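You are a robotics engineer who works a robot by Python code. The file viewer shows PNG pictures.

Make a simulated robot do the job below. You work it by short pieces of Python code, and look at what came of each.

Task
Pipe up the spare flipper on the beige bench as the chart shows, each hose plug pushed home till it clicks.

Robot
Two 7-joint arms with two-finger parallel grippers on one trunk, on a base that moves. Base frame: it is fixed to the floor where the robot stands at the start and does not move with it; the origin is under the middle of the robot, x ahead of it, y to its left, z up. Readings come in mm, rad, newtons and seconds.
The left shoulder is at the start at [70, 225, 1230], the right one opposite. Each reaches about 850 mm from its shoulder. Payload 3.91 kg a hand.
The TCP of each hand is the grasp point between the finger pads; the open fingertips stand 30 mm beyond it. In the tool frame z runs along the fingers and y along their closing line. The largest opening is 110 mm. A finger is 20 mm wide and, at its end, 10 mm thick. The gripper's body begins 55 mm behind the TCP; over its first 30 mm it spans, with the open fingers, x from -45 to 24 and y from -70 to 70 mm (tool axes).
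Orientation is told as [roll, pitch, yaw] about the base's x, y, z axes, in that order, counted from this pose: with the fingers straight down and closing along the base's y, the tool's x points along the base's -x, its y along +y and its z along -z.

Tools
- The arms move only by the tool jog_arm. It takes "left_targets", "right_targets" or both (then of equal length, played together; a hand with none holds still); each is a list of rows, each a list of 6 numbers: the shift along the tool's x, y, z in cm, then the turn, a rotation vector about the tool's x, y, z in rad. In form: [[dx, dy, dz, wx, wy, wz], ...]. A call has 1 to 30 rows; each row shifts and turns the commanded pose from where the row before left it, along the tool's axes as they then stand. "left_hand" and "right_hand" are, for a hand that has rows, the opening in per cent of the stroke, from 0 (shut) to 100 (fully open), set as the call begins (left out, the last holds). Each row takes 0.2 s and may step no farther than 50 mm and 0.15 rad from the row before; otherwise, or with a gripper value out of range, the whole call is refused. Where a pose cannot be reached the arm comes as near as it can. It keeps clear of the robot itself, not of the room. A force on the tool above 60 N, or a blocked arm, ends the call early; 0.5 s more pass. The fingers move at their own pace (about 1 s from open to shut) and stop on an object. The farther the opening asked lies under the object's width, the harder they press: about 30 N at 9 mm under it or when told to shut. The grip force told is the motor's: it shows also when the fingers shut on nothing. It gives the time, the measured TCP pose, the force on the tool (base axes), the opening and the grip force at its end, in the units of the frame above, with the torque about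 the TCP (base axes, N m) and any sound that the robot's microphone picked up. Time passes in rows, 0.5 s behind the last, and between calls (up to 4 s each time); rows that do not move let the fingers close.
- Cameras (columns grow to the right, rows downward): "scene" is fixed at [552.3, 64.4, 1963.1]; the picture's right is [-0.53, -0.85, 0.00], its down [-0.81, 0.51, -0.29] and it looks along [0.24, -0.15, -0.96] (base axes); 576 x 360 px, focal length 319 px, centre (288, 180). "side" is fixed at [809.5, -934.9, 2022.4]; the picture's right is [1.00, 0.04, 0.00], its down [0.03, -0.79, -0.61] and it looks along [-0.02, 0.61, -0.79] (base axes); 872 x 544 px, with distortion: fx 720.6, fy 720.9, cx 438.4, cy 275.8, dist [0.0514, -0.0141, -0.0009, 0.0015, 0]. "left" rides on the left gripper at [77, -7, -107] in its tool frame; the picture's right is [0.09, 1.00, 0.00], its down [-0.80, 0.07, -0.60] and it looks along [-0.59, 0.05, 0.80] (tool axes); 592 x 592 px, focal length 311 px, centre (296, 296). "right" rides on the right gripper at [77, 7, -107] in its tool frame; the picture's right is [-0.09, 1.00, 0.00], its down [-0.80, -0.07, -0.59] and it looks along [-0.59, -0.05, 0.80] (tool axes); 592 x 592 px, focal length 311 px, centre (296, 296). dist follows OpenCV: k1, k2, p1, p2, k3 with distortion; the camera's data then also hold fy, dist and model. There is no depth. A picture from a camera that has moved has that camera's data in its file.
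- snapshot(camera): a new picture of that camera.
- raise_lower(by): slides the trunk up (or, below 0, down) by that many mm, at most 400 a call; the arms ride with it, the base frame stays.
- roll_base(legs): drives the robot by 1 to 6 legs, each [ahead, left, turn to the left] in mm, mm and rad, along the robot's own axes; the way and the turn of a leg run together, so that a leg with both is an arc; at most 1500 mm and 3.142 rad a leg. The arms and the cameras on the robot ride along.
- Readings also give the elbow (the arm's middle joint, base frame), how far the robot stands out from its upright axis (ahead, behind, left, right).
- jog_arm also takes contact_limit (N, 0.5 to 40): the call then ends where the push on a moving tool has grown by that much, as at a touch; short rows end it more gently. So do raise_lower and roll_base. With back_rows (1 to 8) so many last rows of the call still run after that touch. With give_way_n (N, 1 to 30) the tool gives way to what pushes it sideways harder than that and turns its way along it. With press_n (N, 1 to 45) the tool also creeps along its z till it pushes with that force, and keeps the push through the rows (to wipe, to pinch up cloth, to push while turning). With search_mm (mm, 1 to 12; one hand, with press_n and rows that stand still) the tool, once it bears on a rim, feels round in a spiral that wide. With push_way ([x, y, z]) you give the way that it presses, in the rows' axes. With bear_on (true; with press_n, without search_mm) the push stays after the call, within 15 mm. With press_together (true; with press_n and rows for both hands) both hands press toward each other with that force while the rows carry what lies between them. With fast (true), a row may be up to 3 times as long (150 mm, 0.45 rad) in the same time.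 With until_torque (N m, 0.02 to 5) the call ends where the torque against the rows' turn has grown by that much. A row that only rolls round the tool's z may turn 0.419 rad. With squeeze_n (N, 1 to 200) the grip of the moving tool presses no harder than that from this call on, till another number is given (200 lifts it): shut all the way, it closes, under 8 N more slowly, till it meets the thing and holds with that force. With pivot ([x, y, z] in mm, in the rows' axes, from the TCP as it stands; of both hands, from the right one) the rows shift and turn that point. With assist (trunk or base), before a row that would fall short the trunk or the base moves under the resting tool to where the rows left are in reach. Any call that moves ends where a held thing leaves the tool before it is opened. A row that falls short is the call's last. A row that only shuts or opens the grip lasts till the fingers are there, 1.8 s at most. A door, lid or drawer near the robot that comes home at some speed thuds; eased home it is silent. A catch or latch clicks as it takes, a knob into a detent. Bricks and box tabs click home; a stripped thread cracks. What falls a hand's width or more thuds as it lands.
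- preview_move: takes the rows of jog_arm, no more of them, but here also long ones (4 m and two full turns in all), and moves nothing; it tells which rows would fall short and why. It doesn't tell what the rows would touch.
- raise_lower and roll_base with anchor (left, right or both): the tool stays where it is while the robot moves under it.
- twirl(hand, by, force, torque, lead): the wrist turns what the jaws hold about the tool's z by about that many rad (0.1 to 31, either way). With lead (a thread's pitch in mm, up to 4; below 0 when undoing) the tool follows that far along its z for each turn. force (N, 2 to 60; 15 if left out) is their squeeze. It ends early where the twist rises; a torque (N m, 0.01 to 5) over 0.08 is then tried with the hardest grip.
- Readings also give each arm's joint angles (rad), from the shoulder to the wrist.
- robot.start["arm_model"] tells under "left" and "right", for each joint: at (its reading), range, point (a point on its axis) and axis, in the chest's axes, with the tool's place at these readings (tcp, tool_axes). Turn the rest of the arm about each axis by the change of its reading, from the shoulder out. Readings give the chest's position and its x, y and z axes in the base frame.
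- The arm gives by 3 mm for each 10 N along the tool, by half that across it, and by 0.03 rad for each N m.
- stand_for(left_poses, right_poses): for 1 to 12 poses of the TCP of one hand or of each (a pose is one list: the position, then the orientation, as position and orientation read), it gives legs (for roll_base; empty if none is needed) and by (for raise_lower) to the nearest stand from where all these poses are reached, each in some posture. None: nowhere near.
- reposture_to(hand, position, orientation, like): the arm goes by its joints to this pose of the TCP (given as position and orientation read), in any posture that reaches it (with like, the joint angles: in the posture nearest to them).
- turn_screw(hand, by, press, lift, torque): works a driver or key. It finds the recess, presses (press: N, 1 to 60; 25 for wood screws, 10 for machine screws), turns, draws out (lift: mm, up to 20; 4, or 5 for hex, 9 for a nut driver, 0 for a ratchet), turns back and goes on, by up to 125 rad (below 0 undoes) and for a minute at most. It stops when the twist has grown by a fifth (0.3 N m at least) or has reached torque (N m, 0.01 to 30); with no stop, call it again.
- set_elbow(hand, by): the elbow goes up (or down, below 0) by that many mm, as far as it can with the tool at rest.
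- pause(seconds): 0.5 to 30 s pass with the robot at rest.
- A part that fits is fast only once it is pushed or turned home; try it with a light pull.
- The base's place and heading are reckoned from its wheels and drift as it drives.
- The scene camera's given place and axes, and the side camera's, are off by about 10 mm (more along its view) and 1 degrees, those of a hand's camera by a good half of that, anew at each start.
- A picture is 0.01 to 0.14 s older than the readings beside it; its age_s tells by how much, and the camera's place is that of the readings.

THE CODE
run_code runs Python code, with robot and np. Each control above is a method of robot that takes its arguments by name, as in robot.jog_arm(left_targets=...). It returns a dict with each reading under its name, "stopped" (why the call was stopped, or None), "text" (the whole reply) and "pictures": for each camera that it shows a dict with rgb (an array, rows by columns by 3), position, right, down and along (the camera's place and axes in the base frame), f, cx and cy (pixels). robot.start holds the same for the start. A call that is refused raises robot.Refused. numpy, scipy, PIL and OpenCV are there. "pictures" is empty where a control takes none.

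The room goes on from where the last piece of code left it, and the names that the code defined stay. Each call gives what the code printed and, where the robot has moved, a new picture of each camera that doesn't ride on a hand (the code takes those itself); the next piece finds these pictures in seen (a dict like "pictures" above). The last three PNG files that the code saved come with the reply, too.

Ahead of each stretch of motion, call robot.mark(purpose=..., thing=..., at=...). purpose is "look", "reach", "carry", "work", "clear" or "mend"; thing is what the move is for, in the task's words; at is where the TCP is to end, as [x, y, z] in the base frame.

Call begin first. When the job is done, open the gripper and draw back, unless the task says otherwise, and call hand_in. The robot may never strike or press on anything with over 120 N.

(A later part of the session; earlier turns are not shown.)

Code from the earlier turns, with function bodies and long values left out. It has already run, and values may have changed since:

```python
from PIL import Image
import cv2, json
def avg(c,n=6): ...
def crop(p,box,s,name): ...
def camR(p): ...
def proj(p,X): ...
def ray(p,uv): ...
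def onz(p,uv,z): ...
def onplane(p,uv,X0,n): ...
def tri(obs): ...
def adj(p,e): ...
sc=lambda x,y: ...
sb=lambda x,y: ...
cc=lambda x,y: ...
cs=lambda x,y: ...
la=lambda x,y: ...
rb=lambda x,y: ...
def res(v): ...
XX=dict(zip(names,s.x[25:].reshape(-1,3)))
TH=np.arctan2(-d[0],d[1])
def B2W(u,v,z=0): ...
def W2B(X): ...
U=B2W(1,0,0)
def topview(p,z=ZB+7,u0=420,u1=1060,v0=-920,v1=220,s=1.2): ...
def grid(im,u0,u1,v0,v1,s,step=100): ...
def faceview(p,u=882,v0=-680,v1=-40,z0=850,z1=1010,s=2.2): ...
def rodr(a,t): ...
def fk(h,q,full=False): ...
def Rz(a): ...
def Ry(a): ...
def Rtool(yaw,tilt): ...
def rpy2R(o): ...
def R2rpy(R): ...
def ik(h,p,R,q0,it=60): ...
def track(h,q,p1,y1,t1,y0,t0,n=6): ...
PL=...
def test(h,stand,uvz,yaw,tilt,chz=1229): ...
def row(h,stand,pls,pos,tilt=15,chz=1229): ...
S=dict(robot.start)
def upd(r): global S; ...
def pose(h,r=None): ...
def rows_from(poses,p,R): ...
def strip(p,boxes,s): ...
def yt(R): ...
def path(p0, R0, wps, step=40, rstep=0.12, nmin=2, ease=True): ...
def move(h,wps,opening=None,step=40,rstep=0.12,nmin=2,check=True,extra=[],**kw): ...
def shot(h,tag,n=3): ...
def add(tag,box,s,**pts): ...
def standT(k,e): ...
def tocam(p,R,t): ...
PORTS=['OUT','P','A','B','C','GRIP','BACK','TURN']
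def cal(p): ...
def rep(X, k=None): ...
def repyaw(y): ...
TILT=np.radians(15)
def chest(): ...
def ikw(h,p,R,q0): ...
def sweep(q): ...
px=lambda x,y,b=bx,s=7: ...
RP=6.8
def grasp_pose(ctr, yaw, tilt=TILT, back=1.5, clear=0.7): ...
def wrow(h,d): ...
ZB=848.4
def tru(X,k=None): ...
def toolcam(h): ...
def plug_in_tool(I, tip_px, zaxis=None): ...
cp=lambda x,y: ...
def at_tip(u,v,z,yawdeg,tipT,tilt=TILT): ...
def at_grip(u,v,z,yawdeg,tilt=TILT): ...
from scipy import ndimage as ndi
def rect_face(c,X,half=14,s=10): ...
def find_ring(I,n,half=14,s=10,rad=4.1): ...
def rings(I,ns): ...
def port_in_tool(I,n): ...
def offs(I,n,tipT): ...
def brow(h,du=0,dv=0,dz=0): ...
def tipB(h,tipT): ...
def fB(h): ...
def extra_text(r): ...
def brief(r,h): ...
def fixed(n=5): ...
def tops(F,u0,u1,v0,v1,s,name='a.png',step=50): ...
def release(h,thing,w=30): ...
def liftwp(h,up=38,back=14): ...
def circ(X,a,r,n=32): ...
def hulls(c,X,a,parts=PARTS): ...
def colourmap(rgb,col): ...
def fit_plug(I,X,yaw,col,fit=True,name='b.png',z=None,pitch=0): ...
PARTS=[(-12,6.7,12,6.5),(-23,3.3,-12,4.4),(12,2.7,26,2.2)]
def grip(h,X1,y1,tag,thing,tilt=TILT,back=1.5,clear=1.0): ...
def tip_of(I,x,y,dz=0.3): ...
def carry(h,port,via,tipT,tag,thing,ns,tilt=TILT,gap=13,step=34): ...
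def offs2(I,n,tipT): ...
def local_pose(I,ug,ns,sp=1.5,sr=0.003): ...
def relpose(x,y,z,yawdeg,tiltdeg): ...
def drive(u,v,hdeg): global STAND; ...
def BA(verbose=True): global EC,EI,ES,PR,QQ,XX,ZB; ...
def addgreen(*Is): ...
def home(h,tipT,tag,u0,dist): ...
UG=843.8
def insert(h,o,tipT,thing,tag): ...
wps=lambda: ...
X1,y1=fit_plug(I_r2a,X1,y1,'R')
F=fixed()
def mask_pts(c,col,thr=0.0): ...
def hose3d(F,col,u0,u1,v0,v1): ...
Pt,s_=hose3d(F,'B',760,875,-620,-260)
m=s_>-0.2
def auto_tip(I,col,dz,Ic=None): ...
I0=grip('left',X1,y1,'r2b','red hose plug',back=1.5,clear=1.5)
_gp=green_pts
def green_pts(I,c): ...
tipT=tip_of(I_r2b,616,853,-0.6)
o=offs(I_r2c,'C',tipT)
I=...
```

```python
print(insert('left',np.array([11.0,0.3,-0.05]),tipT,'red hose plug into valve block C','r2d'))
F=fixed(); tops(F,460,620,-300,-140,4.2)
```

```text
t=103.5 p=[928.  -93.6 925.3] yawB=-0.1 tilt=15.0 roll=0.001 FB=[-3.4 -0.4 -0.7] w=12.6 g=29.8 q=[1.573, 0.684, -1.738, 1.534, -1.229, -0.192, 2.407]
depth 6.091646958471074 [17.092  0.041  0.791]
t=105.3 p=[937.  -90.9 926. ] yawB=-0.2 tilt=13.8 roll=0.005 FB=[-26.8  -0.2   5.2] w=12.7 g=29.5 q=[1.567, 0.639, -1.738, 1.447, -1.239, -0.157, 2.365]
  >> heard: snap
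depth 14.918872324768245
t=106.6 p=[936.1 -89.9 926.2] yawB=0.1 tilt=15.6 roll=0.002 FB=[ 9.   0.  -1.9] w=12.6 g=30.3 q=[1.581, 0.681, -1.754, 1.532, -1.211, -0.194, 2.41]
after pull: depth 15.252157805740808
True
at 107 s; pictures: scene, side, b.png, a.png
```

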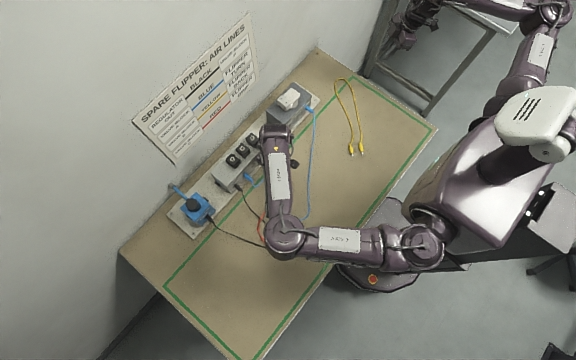

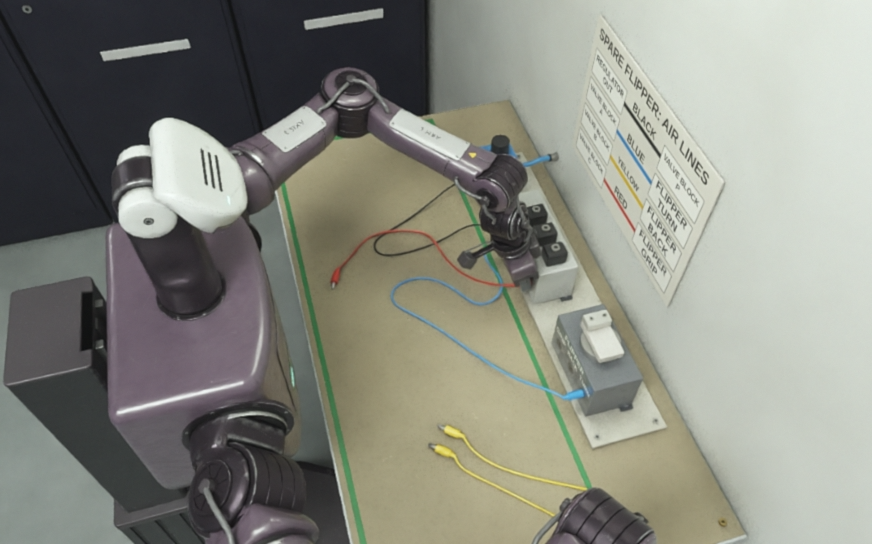

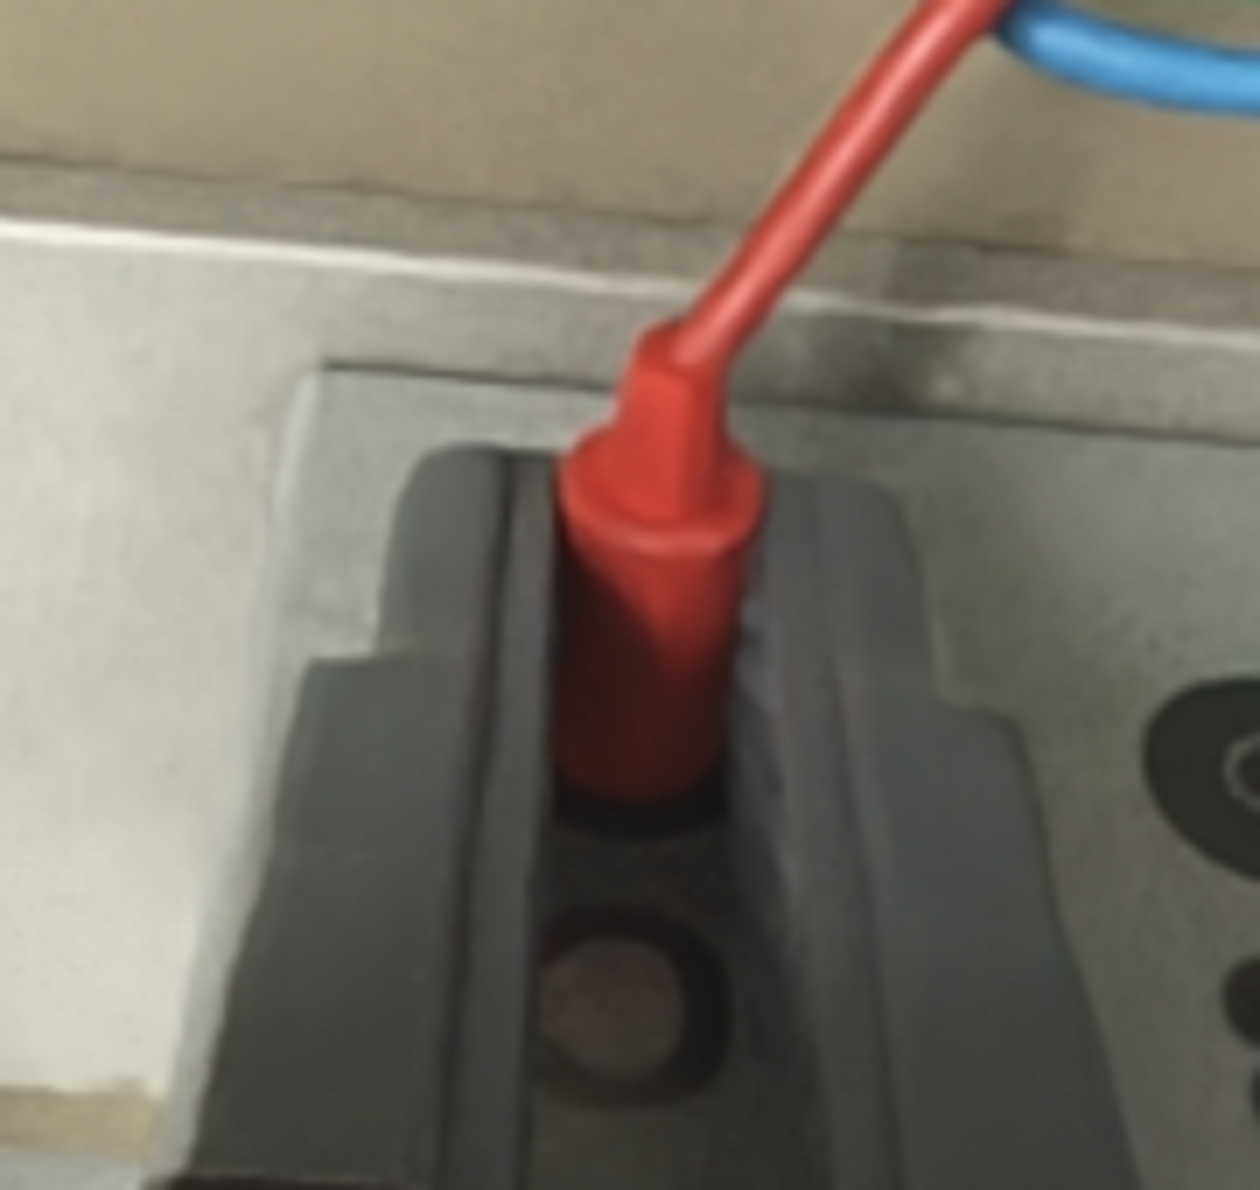

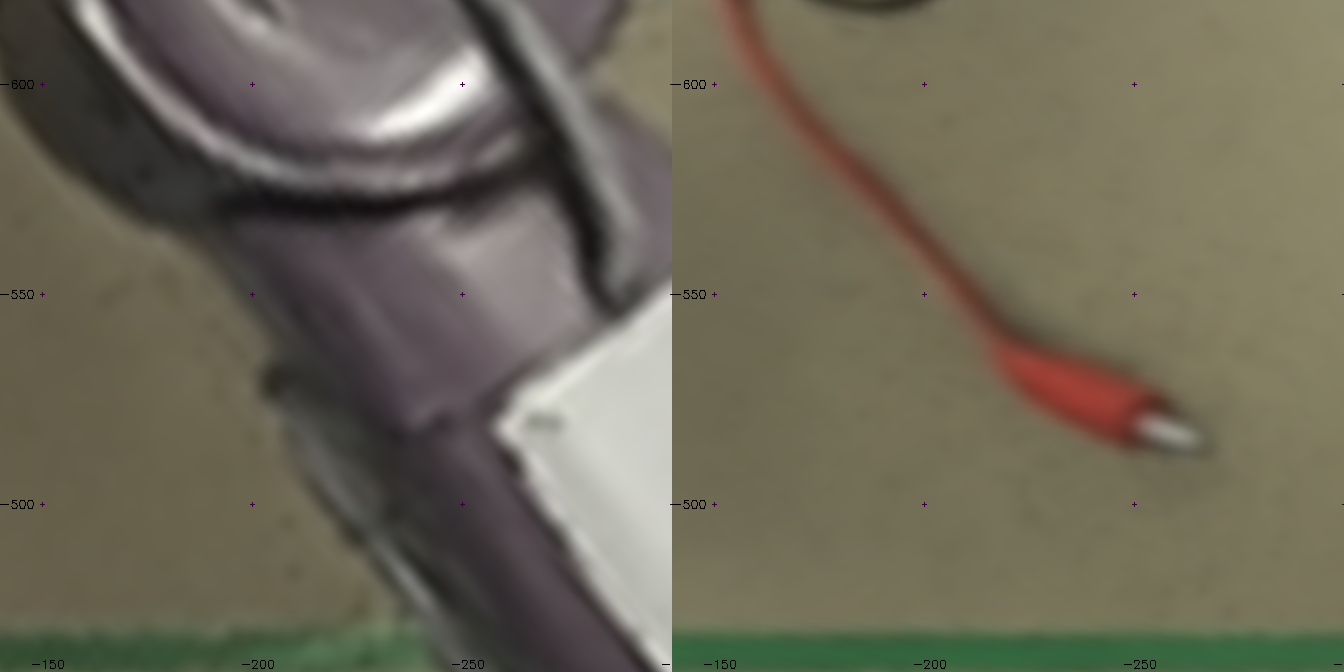

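```python
X1,y1=B2W(526,-239,ZB+RP),TH+np.radians(-111)
pg,Rg=grasp_pose(X1,y1)
wps=lambda:[liftwp('left',42,14),at_grip(680,-310,945,-52),(pg+[0,0,46]-Rg[:,2]*8,Rg),(pg+[0,0,26],Rg)]
p,R=pose('left'); t=robot.preview_move(left_targets=path(p,R,wps(),42,0.13))['text']; print(t); assert 'short' not in t
release('left','red hose plug in valve block C')
robot.mark(purpose='reach',thing='second red hose plug',at=pg.round(0).tolist())
r=move('left',wps(),step=42,rstep=0.13)
shot('left','r1a',4); X1,y1=fit_plug(I_r1a,X1,y1,'R')
```

```text
every row is in reach
t=108.5 p=[936.3 -89.9 926. ] yawB=0.0 tilt=15.8 roll=-0.005 FB=[ 0.1 -0.3  0.2] w=30.8 g=0.1 q=[1.578, 0.679, -1.752, 1.52, -1.203, -0.19, 2.4]
t=113.2 p=[564.1 -49.7 909.5] yawB=-110.7 tilt=14.9 roll=-0.013 FB=[-0.2 -0.4  0. ] w=30.8 g=0.0 q=[1.363, 1.812, -1.696, 2.314, -1.272, 0.077, 0.113]
plug [ 523.9 -239.9  855.2] yawB -114.3 box (230, 146, 390, 306)
at 113 s; pictures: scene, side, b.png
```

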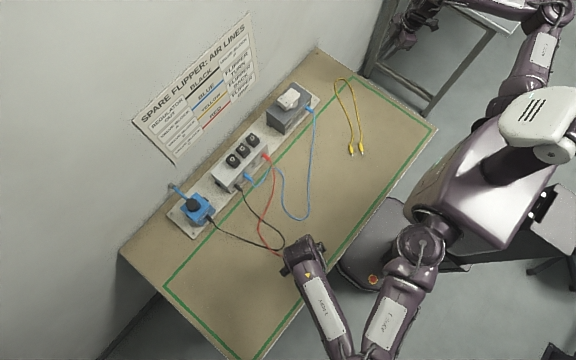

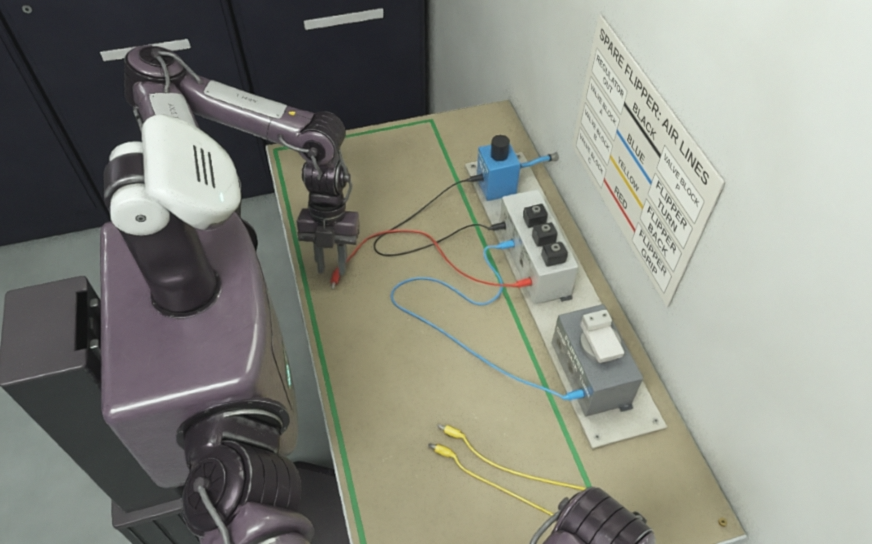

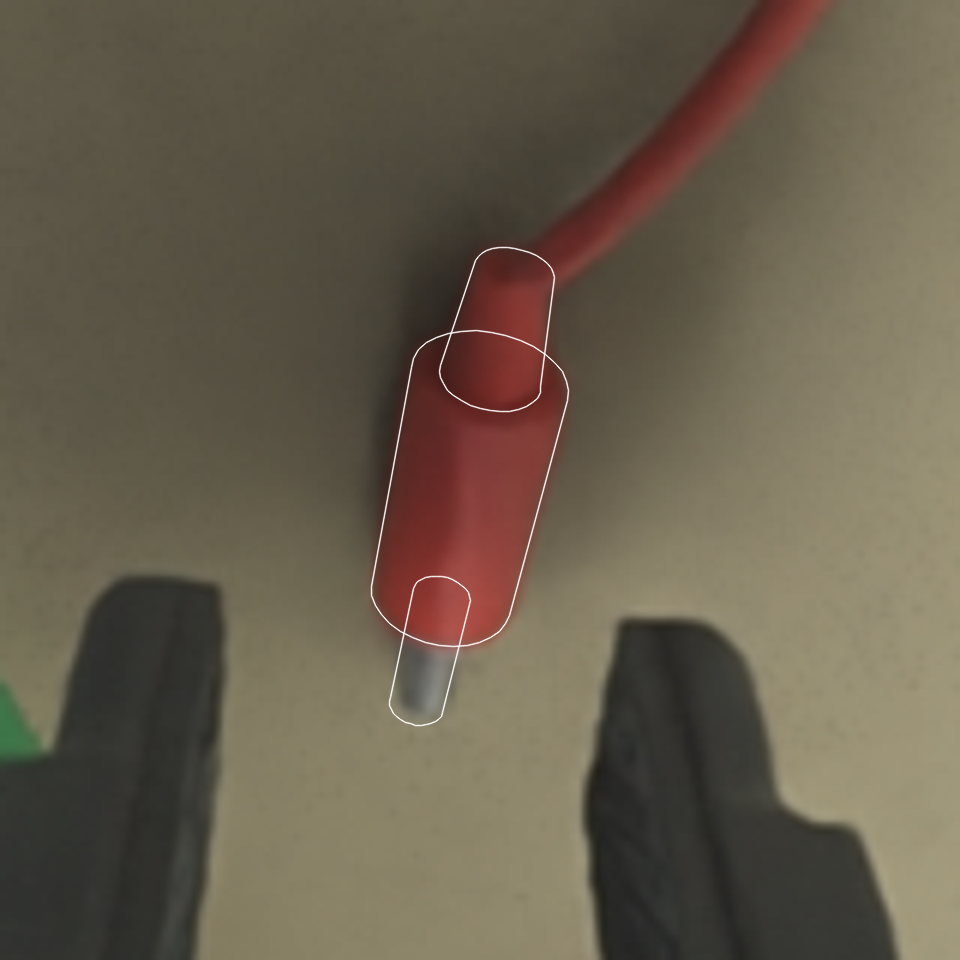

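```python
I0=grip('left',X1,TH+np.radians(-113.6),'r1b','second red hose plug',back=1.5,clear=1.2); crop(I0,(206,180,386,350),7,'g.png')
assert 11.5<S['left_width']<14
tipT=auto_tip(I0,'R',-0.6); print(tipT); assert -34<tipT[0]<-22
I=carry('left','GRIP',[at_grip(528,-250,890,-108),at_grip(620,-420,930,-60),at_grip(770,-525,925,-15),at_grip(825,-534,906,0)],tipT,'r1c','red hose plug to flipper GRIP',['GRIP','BACK'],gap=11,step=36)
addgreen(I); local_pose(I,UG,PORTS); o=offs(I,'GRIP',tipT); print(o)
```

```text
t=115.1 p=[570.3 -48.  882.3] yawB=-113.5 tilt=14.8 roll=-0.001 FB=[ 0.7 -0.   1.2] w=30.7 g=0.7 q=[1.309, 1.752, -1.751, 2.25, -1.182, 0.028, 0.04]
t=115.9 p=[570.  -48.1 882.3] yawB=-113.4 tilt=15.1 roll=0.001 FB=[ 0.2 -0.9  1.3] w=12.7 g=29.4 q=[1.309, 1.752, -1.751, 2.25, -1.182, 0.03, 0.038]
wanted [569.169 -47.818 881.12 ] mean z 882.3
front 802 tip px 615 857
[-28.706   0.266  35.173]
t=120.9 p=[ 953.9 -242.8  924.3] yawB=-0.3 tilt=15.4 roll=0.004 FB=[-0.3  0.2 -0.5] w=12.7 g=30.2 q=[1.585, 0.305, -1.758, 1.459, -1.279, -0.216, 2.71]
GRIP [295.8 316.5] 0.85 [0.  0.5 1.3]
BACK [207.7 310.7] 0.87 [0.  0.9 1.2]
r1c 32; n 32 cam shift [-1.32 -0.52 -0.2 ] rot [ 0.001 -0.    -0.001] cost 0.7
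port in tool [-41.649   2.508  38.452] normal [-0.964  0.007  0.265]
[13.364  2.144  0.272]
at 121 s; pictures: scene, side, b.png, a.png, c.png
```

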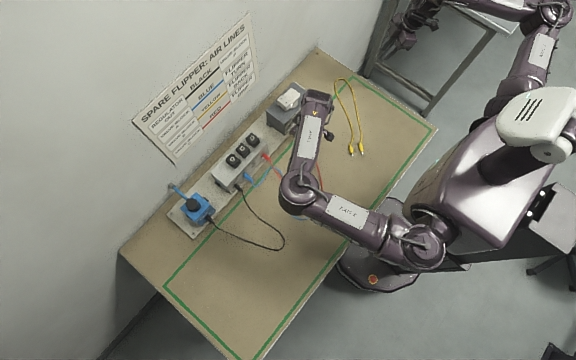

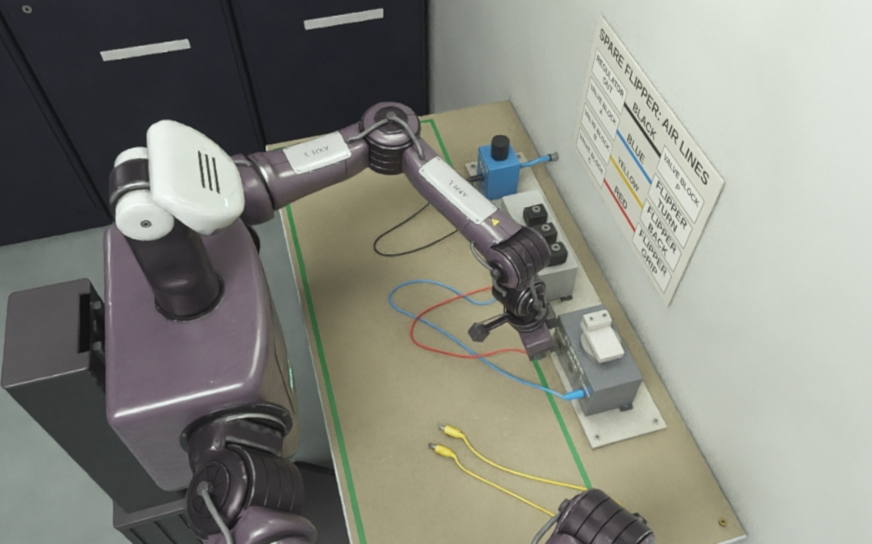

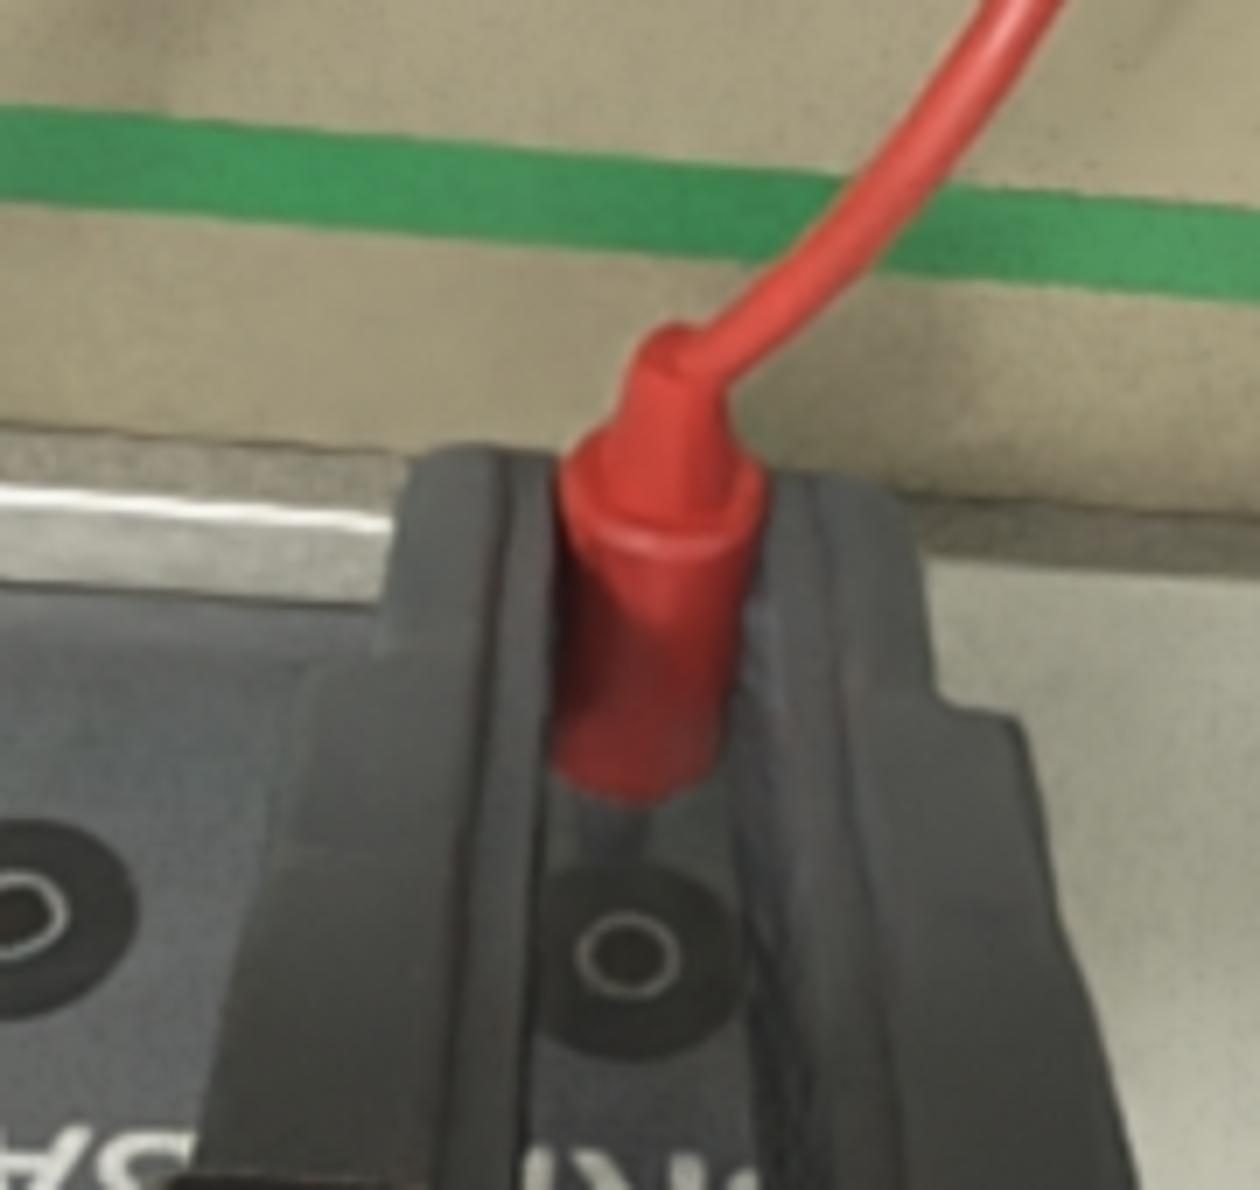

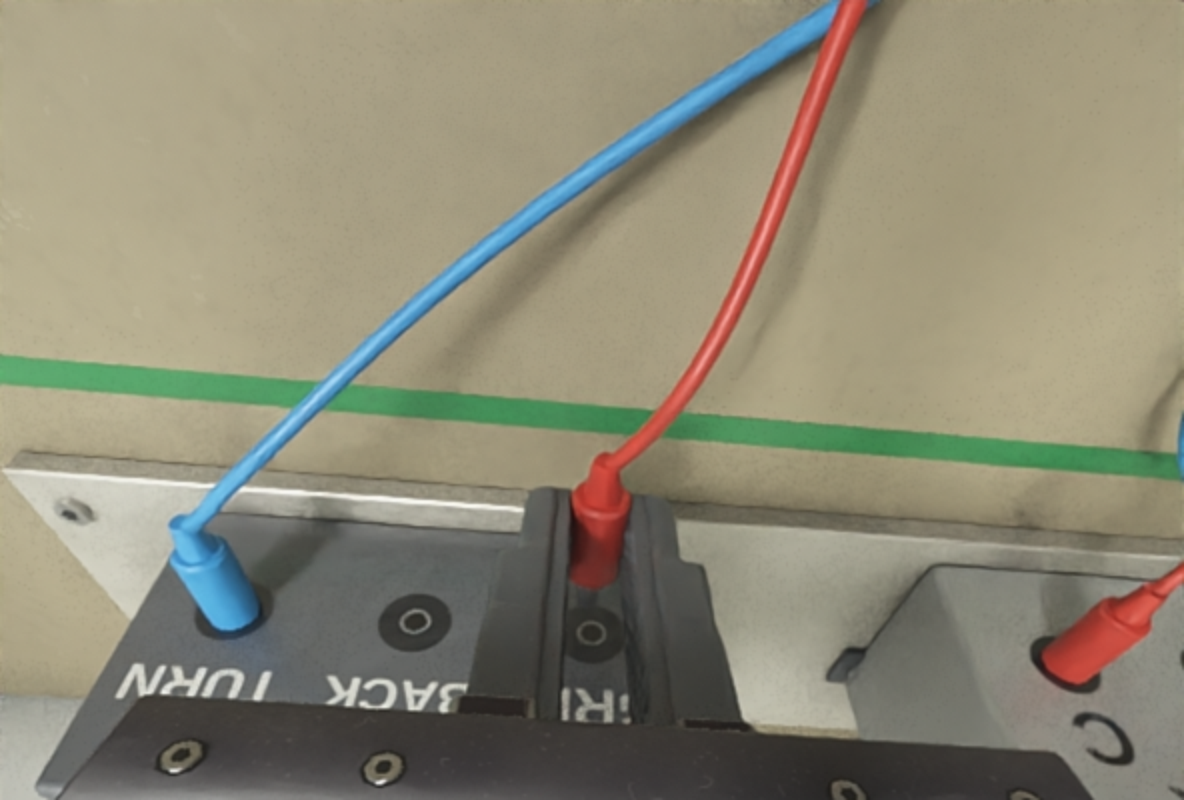

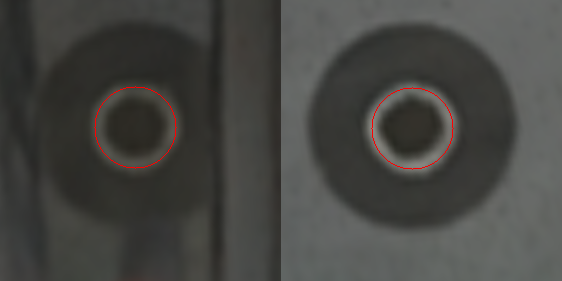

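```python
def fit_in_tool(I,col):
    from scipy.optimize import minimize
    m=toolcam(I['h']); s=8; b=(266,215,326,305)
    im=np.array(Image.fromarray(I['rgb']).crop(b).resize((60*s,90*s),Image.BICUBIC)); M=colourmap(im,col)
    a=np.array([-np.cos(TILT),0,np.sin(TILT)]); n=np.array([np.sin(TILT),0,np.cos(TILT)])
    out=[]
    for dep in np.arange(21,31.1,1):
        best=None
        for al in np.arange(2,16,0.25):
            X=n*dep+a*al+[0,0.2,0]; k=np.zeros(M.shape,np.uint8)
            for hh in hulls(m,X,a,PARTS[:2]): cv2.fillConvexPoly(k,np.round(((hh-b[:2])*s-.5)*16).astype(np.int32),255,cv2.LINE_8,4)
            v=M[k>0].sum()
            if best is None or v>best[0]: best=(v,al)
        out.append((dep,best[1],best[0]))
    return np.array(out)
for I in [I_r2b,I_r2c,I_r1b,I_r1c]:
    im=np.array(Image.fromarray(I['rgb']).crop((206,180,386,350)).resize((1260,1190),Image.BICUBIC)); M=colourmap(im,'R')
    f=im.astype(float); red=(f[...,0]-f[...,1])
    top=red[280:400,655:680].mean(1); bot=red[740:860,620:650].mean(1)
    t_=280+np.argmax(np.gradient(top)); b_=740+np.argmin(np.gradient(bot)); wd=red[480:500,520:810].mean(0); g=np.gradient(wd)
    print(I['tag'],t_,b_,b_-t_,'width',np.argmin(g)-np.argmax(g))
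Image.fromarray(np.hstack([np.array(Image.fromarray(I['rgb']).crop((276,215,326,305)).resize((500,900),Image.BICUBIC)) for I in [I_r2c,I_r1c]])).save('a.png')
```

```text
r2b 328 797 469 width 202
r2c 328 799 471 width 204
r1b 325 805 480 width 208
r1c 328 801 473 width 203
at 121 s; pictures: a.png
```

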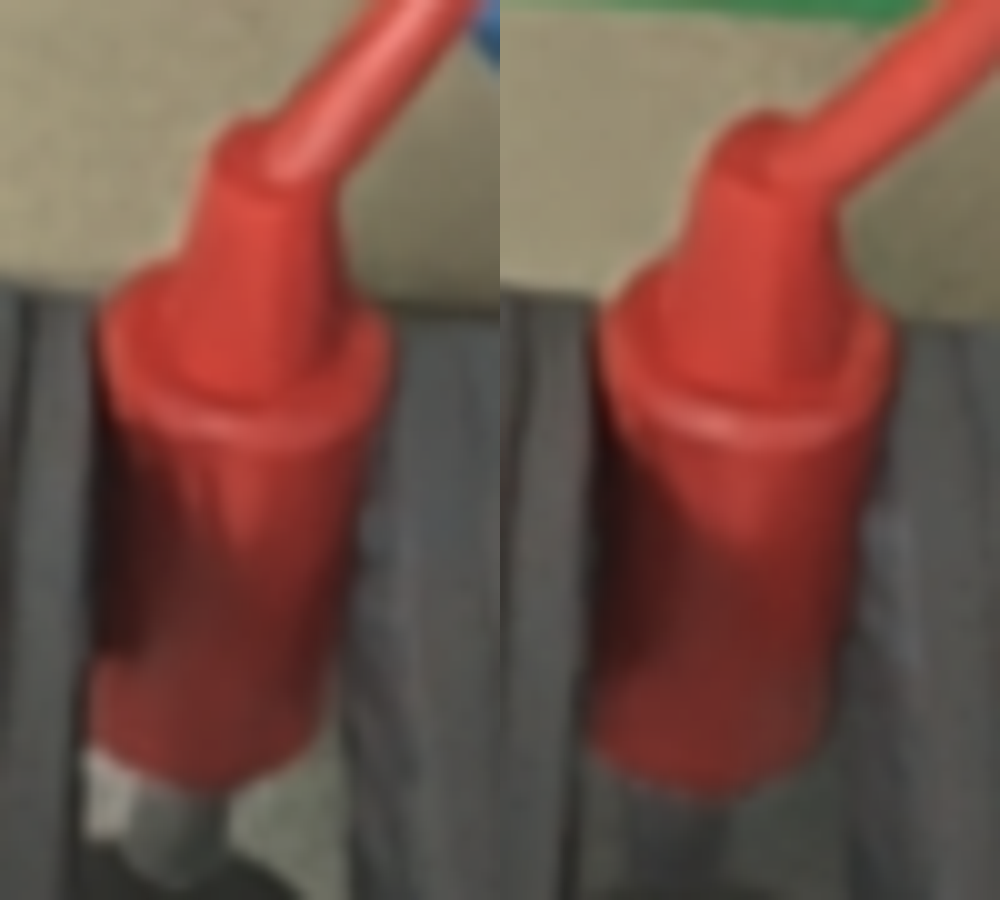

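```python
print(insert('left',np.array([13.8,2.1,0.35]),tipT,'red hose plug into flipper GRIP','r1d'))
```

```text
t=122.8 p=[ 974.4 -233.6  923.6] yawB=-0.4 tilt=15.3 roll=0.005 FB=[-3.4  1.4  2.1] w=12.7 g=29.9 q=[1.581, 0.276, -1.761, 1.353, -1.264, -0.19, 2.637]
depth 8.480032223647822 [22.28   2.444 -0.774]
t=124.5 p=[ 980.8 -231.4  924.6] yawB=-0.5 tilt=14.7 roll=0.007 FB=[-17.2   2.3   4.8] w=12.7 g=30.0 q=[1.592, 0.243, -1.782, 1.279, -1.255, -0.143, 2.602]
  >> heard: snap
depth 14.954857764453664
t=126.0 p=[ 981.1 -232.8  923.8] yawB=-0.3 tilt=15.8 roll=0.003 FB=[7.5 0.1 1. ] w=12.7 g=29.7 q=[1.593, 0.271, -1.775, 1.342, -1.248, -0.183, 2.635]
after pull: depth 15.312310721681229
True
at 126 s; pictures: scene, side, b.png
```

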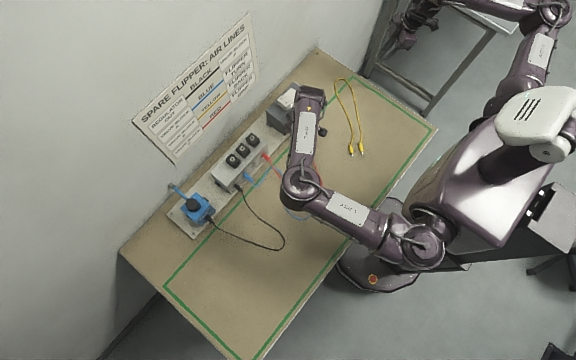

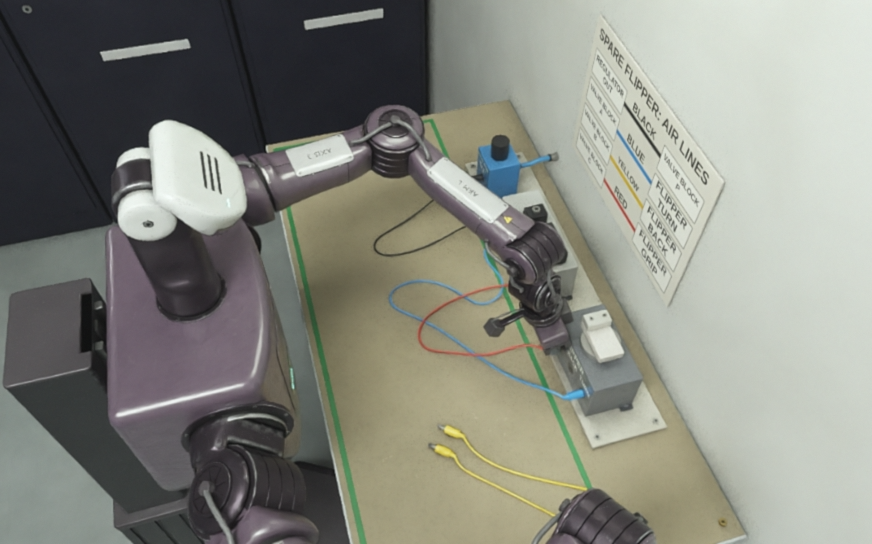

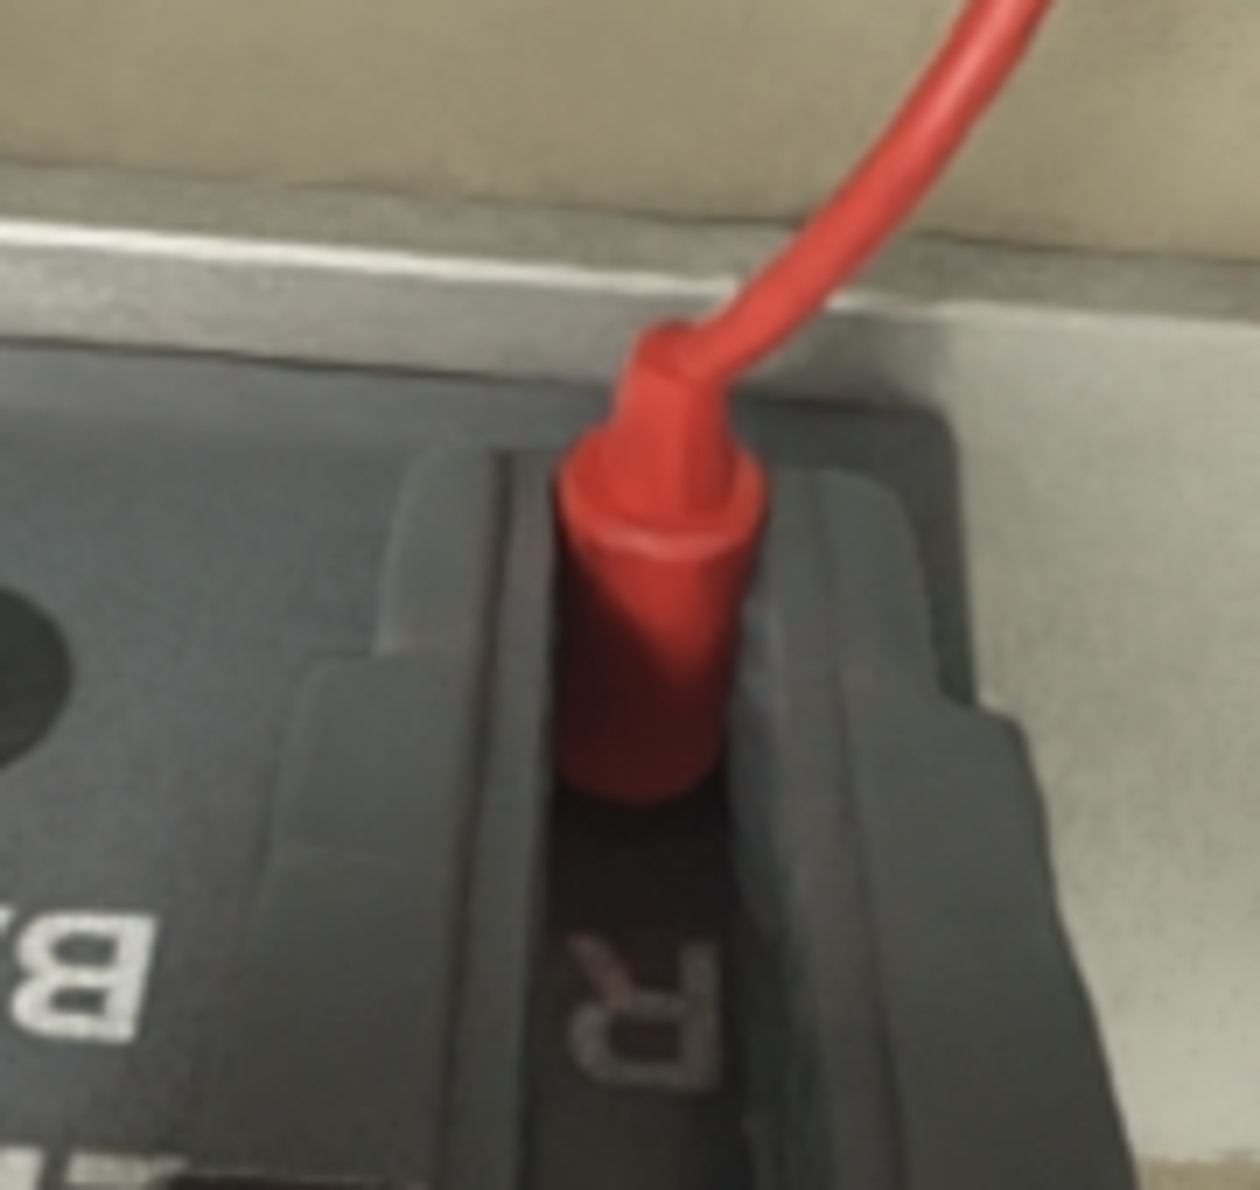

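```python
XY1,yY1=fit_plug(I_s2R,XX['Y1'],TH+np.radians(140),'Y',name='a.png'); XY2,yY2=fit_plug(I_s2R,XX['Y2'],TH+np.radians(140),'Y',name='b.png')
PL['Y1']=(*W2B(XY1)[:2],np.degrees(yY1-TH)); PL['Y2']=(*W2B(XY2)[:2],np.degrees(yY2-TH)); PL['Y2b']=(620,-660,175); PL['Y2c']=(620,-660,100)
for st in [(280,-430,0),(280,-400,0),(280,-380,0)]: print(st,row('right',st,['Y1','Y2','Y2b','Y2c'],['B','BACK']))
P_,R_=relpose(490,330,1070,-10,25)
p,R=pose('left'); rows=path(p,R,[liftwp('left',42,14),at_grip(810,-440,1000,-3),(P_,R_)],42); print(len(rows),robot.preview_move(left_targets=rows)['text'])
```

```text
plug [ 653.6 -627.1  855.2] yawB 137.3 box (459, 124, 619, 284)
plug [ 628.2 -655.6  855.2] yawB 138.2 box (480, 94, 640, 254)
(280, -430, 0) Y1:0.27j5 Y2:0.25j5 Y2b:0.20j5 Y2c:0.33j5 B:0.15j5 BACK:0.26j5
(280, -400, 0) Y1:0.25j5 Y2:0.22j5 Y2b:0.17j5 Y2c:0.31j5 B:0.16j5 BACK:0.27j5
(280, -380, 0) Y1:0.24j5 Y2:0.20j5 Y2b:0.16j5 Y2c:0.30j5 B:0.17j5 BACK:0.28j5
11 every row is in reach
at 126 s; pictures: scene, side, a.png, b.png
```

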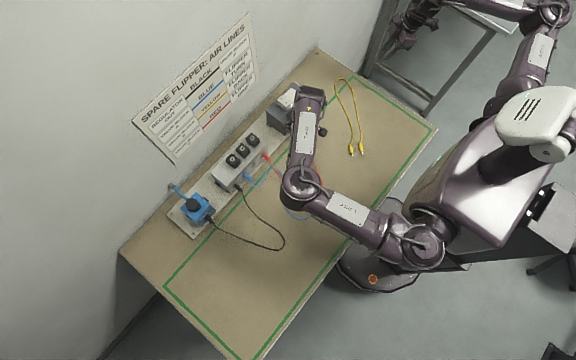

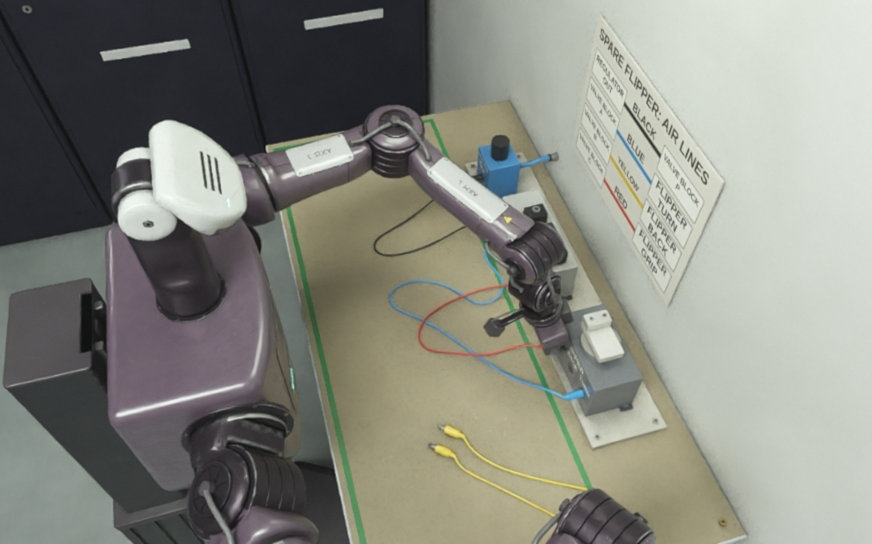

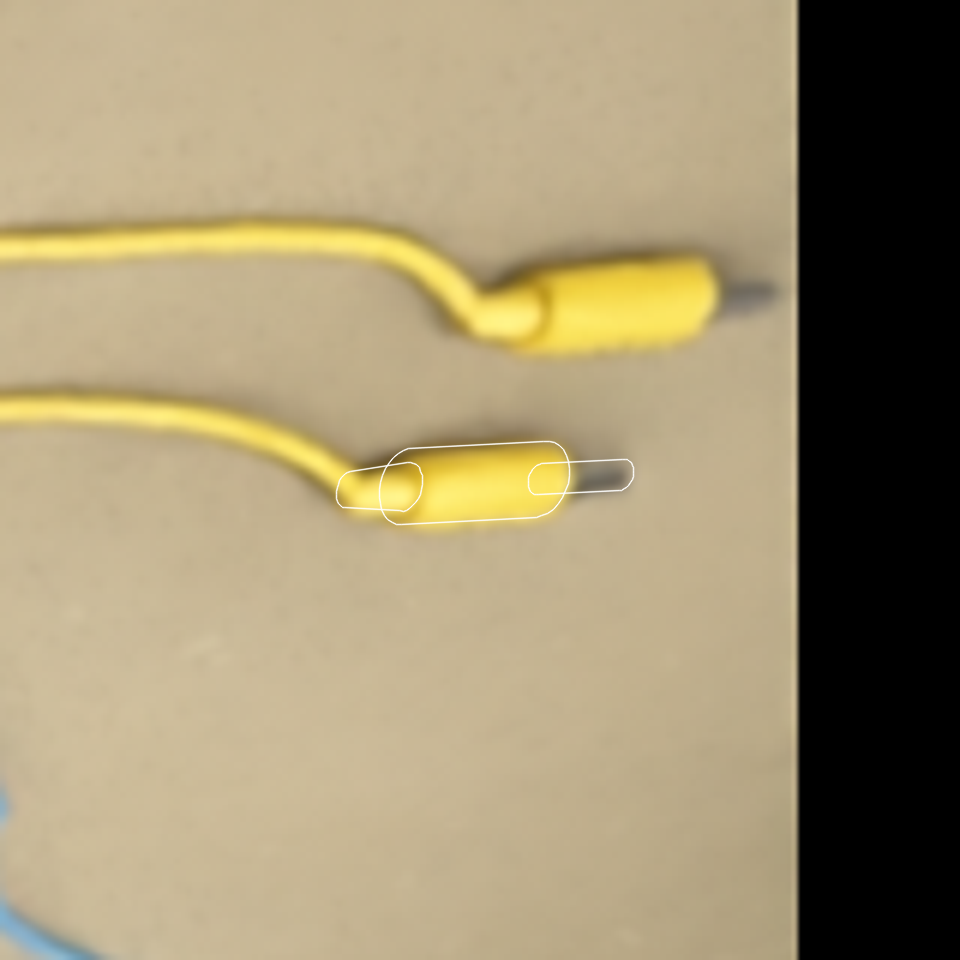

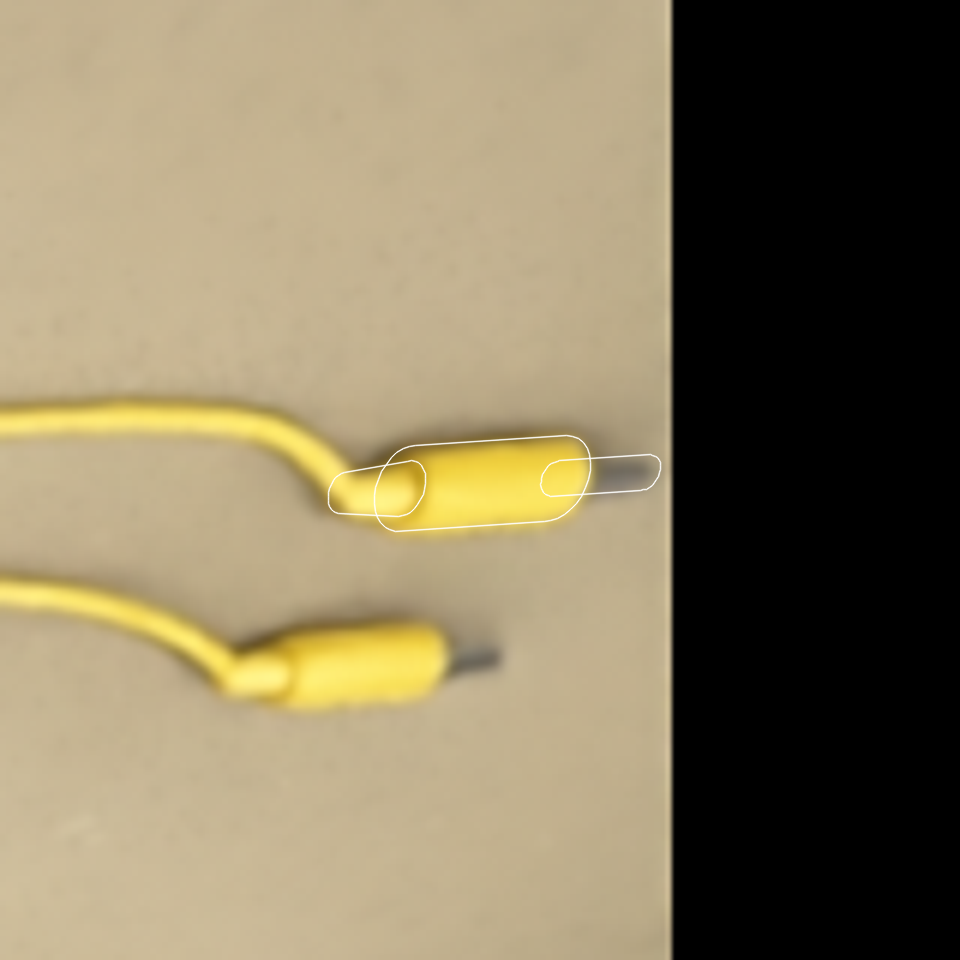

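```python
release('left','red hose plug in flipper GRIP')
robot.mark(purpose='clear',thing='red hose',at=P_.round(0).tolist())
r=move('left',[liftwp('left',42,14),at_grip(810,-440,1000,-3),(P_,R_)],step=42)
shot('left','p2',4)
robot.mark(purpose='reach',thing='yellow hose plug',at=(rep(XY1)+[0,0,26]).round(0).tolist())
drive(280,-405,0)
shot('left','s3L',6); shot('right','s3R',6)
crop(I_s3L,(0,0,592,400),2,'a.png'); crop(I_s3R,(0,0,592,400),2,'b.png'); crop(I_p2,(0,0,592,400),2,'c.png')
for I in [I_s3L,I_s3R]:
    c=cal(I); print({n:(proj(c,XX[n])*2).round(0).tolist() for n in XX if 0<proj(c,XX[n])[0]<592 and 0<proj(c,XX[n])[1]<380})
```

```text
t=127.7 p=[ 980.5 -231.1  925. ] yawB=-0.3 tilt=15.6 roll=0.004 FB=[ 0.3 -0.4 -0.5] w=29.4 g=0.1 q=[1.592, 0.267, -1.775, 1.332, -1.25, -0.178, 2.628]
t=130.4 p=[ 802.4    8.5 1069. ] yawB=-10.3 tilt=24.6 roll=0.001 FB=[ 0.4 -0.3  0.4] w=29.4 g=0.1 q=[2.152, 1.34, -1.943, 2.047, -1.312, -0.01, 2.098]
leg [  2.687 172.255] 0.0
None [385.0, -288.7, 0.309]
{'sFL': [748.0, 360.0], 'sBL': [729.0, 493.0], 'so1': [233.0, 609.0], 'so2': [147.0, 609.0], 'so3': [63.0, 610.0], 'knob': [602.0, 608.0], 'vFL': [363.0, 502.0], 'rFL': [676.0, 495.0], 'rFR': [519.0, 500.0], 'OUT': [604.0, 411.0], 'P': [332.0, 423.0], 'A': [244.0, 426.0], 'B': [159.0, 430.0], 'C': [76.0, 433.0]}
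{'K2': [1173.0, 691.0], 'B1': [757.0, 347.0], 'B2': [707.0, 401.0], 'Y1': [986.0, 167.0], 'Y2': [1037.0, 39.0], 'gFL': [1022.0, 743.0], 'sFL': [939.0, 727.0], 'sBL': [852.0, 752.0], 'sFR': [460.0, 410.0], 'vFR': [787.0, 713.0], 'fFL': [709.0, 673.0], 'fFR': [524.0, 582.0], 'fBR': [422.0, 645.0], 'fBL': [611.0, 717.0], 'OUT': [931.0, 742.0], 'P': [874.0, 708.0], 'A': [850.0, 693.0], 'B': [823.0, 677.0], 'C': [793.0, 658.0], 'GRIP': [678.0, 588.0], 'BACK': [625.0, 556.0], 'TURN': [561.0, 518.0], 'sBR': [358.0, 510.0]}
at 132 s; pictures: scene, side, a.png, b.png, c.png
```

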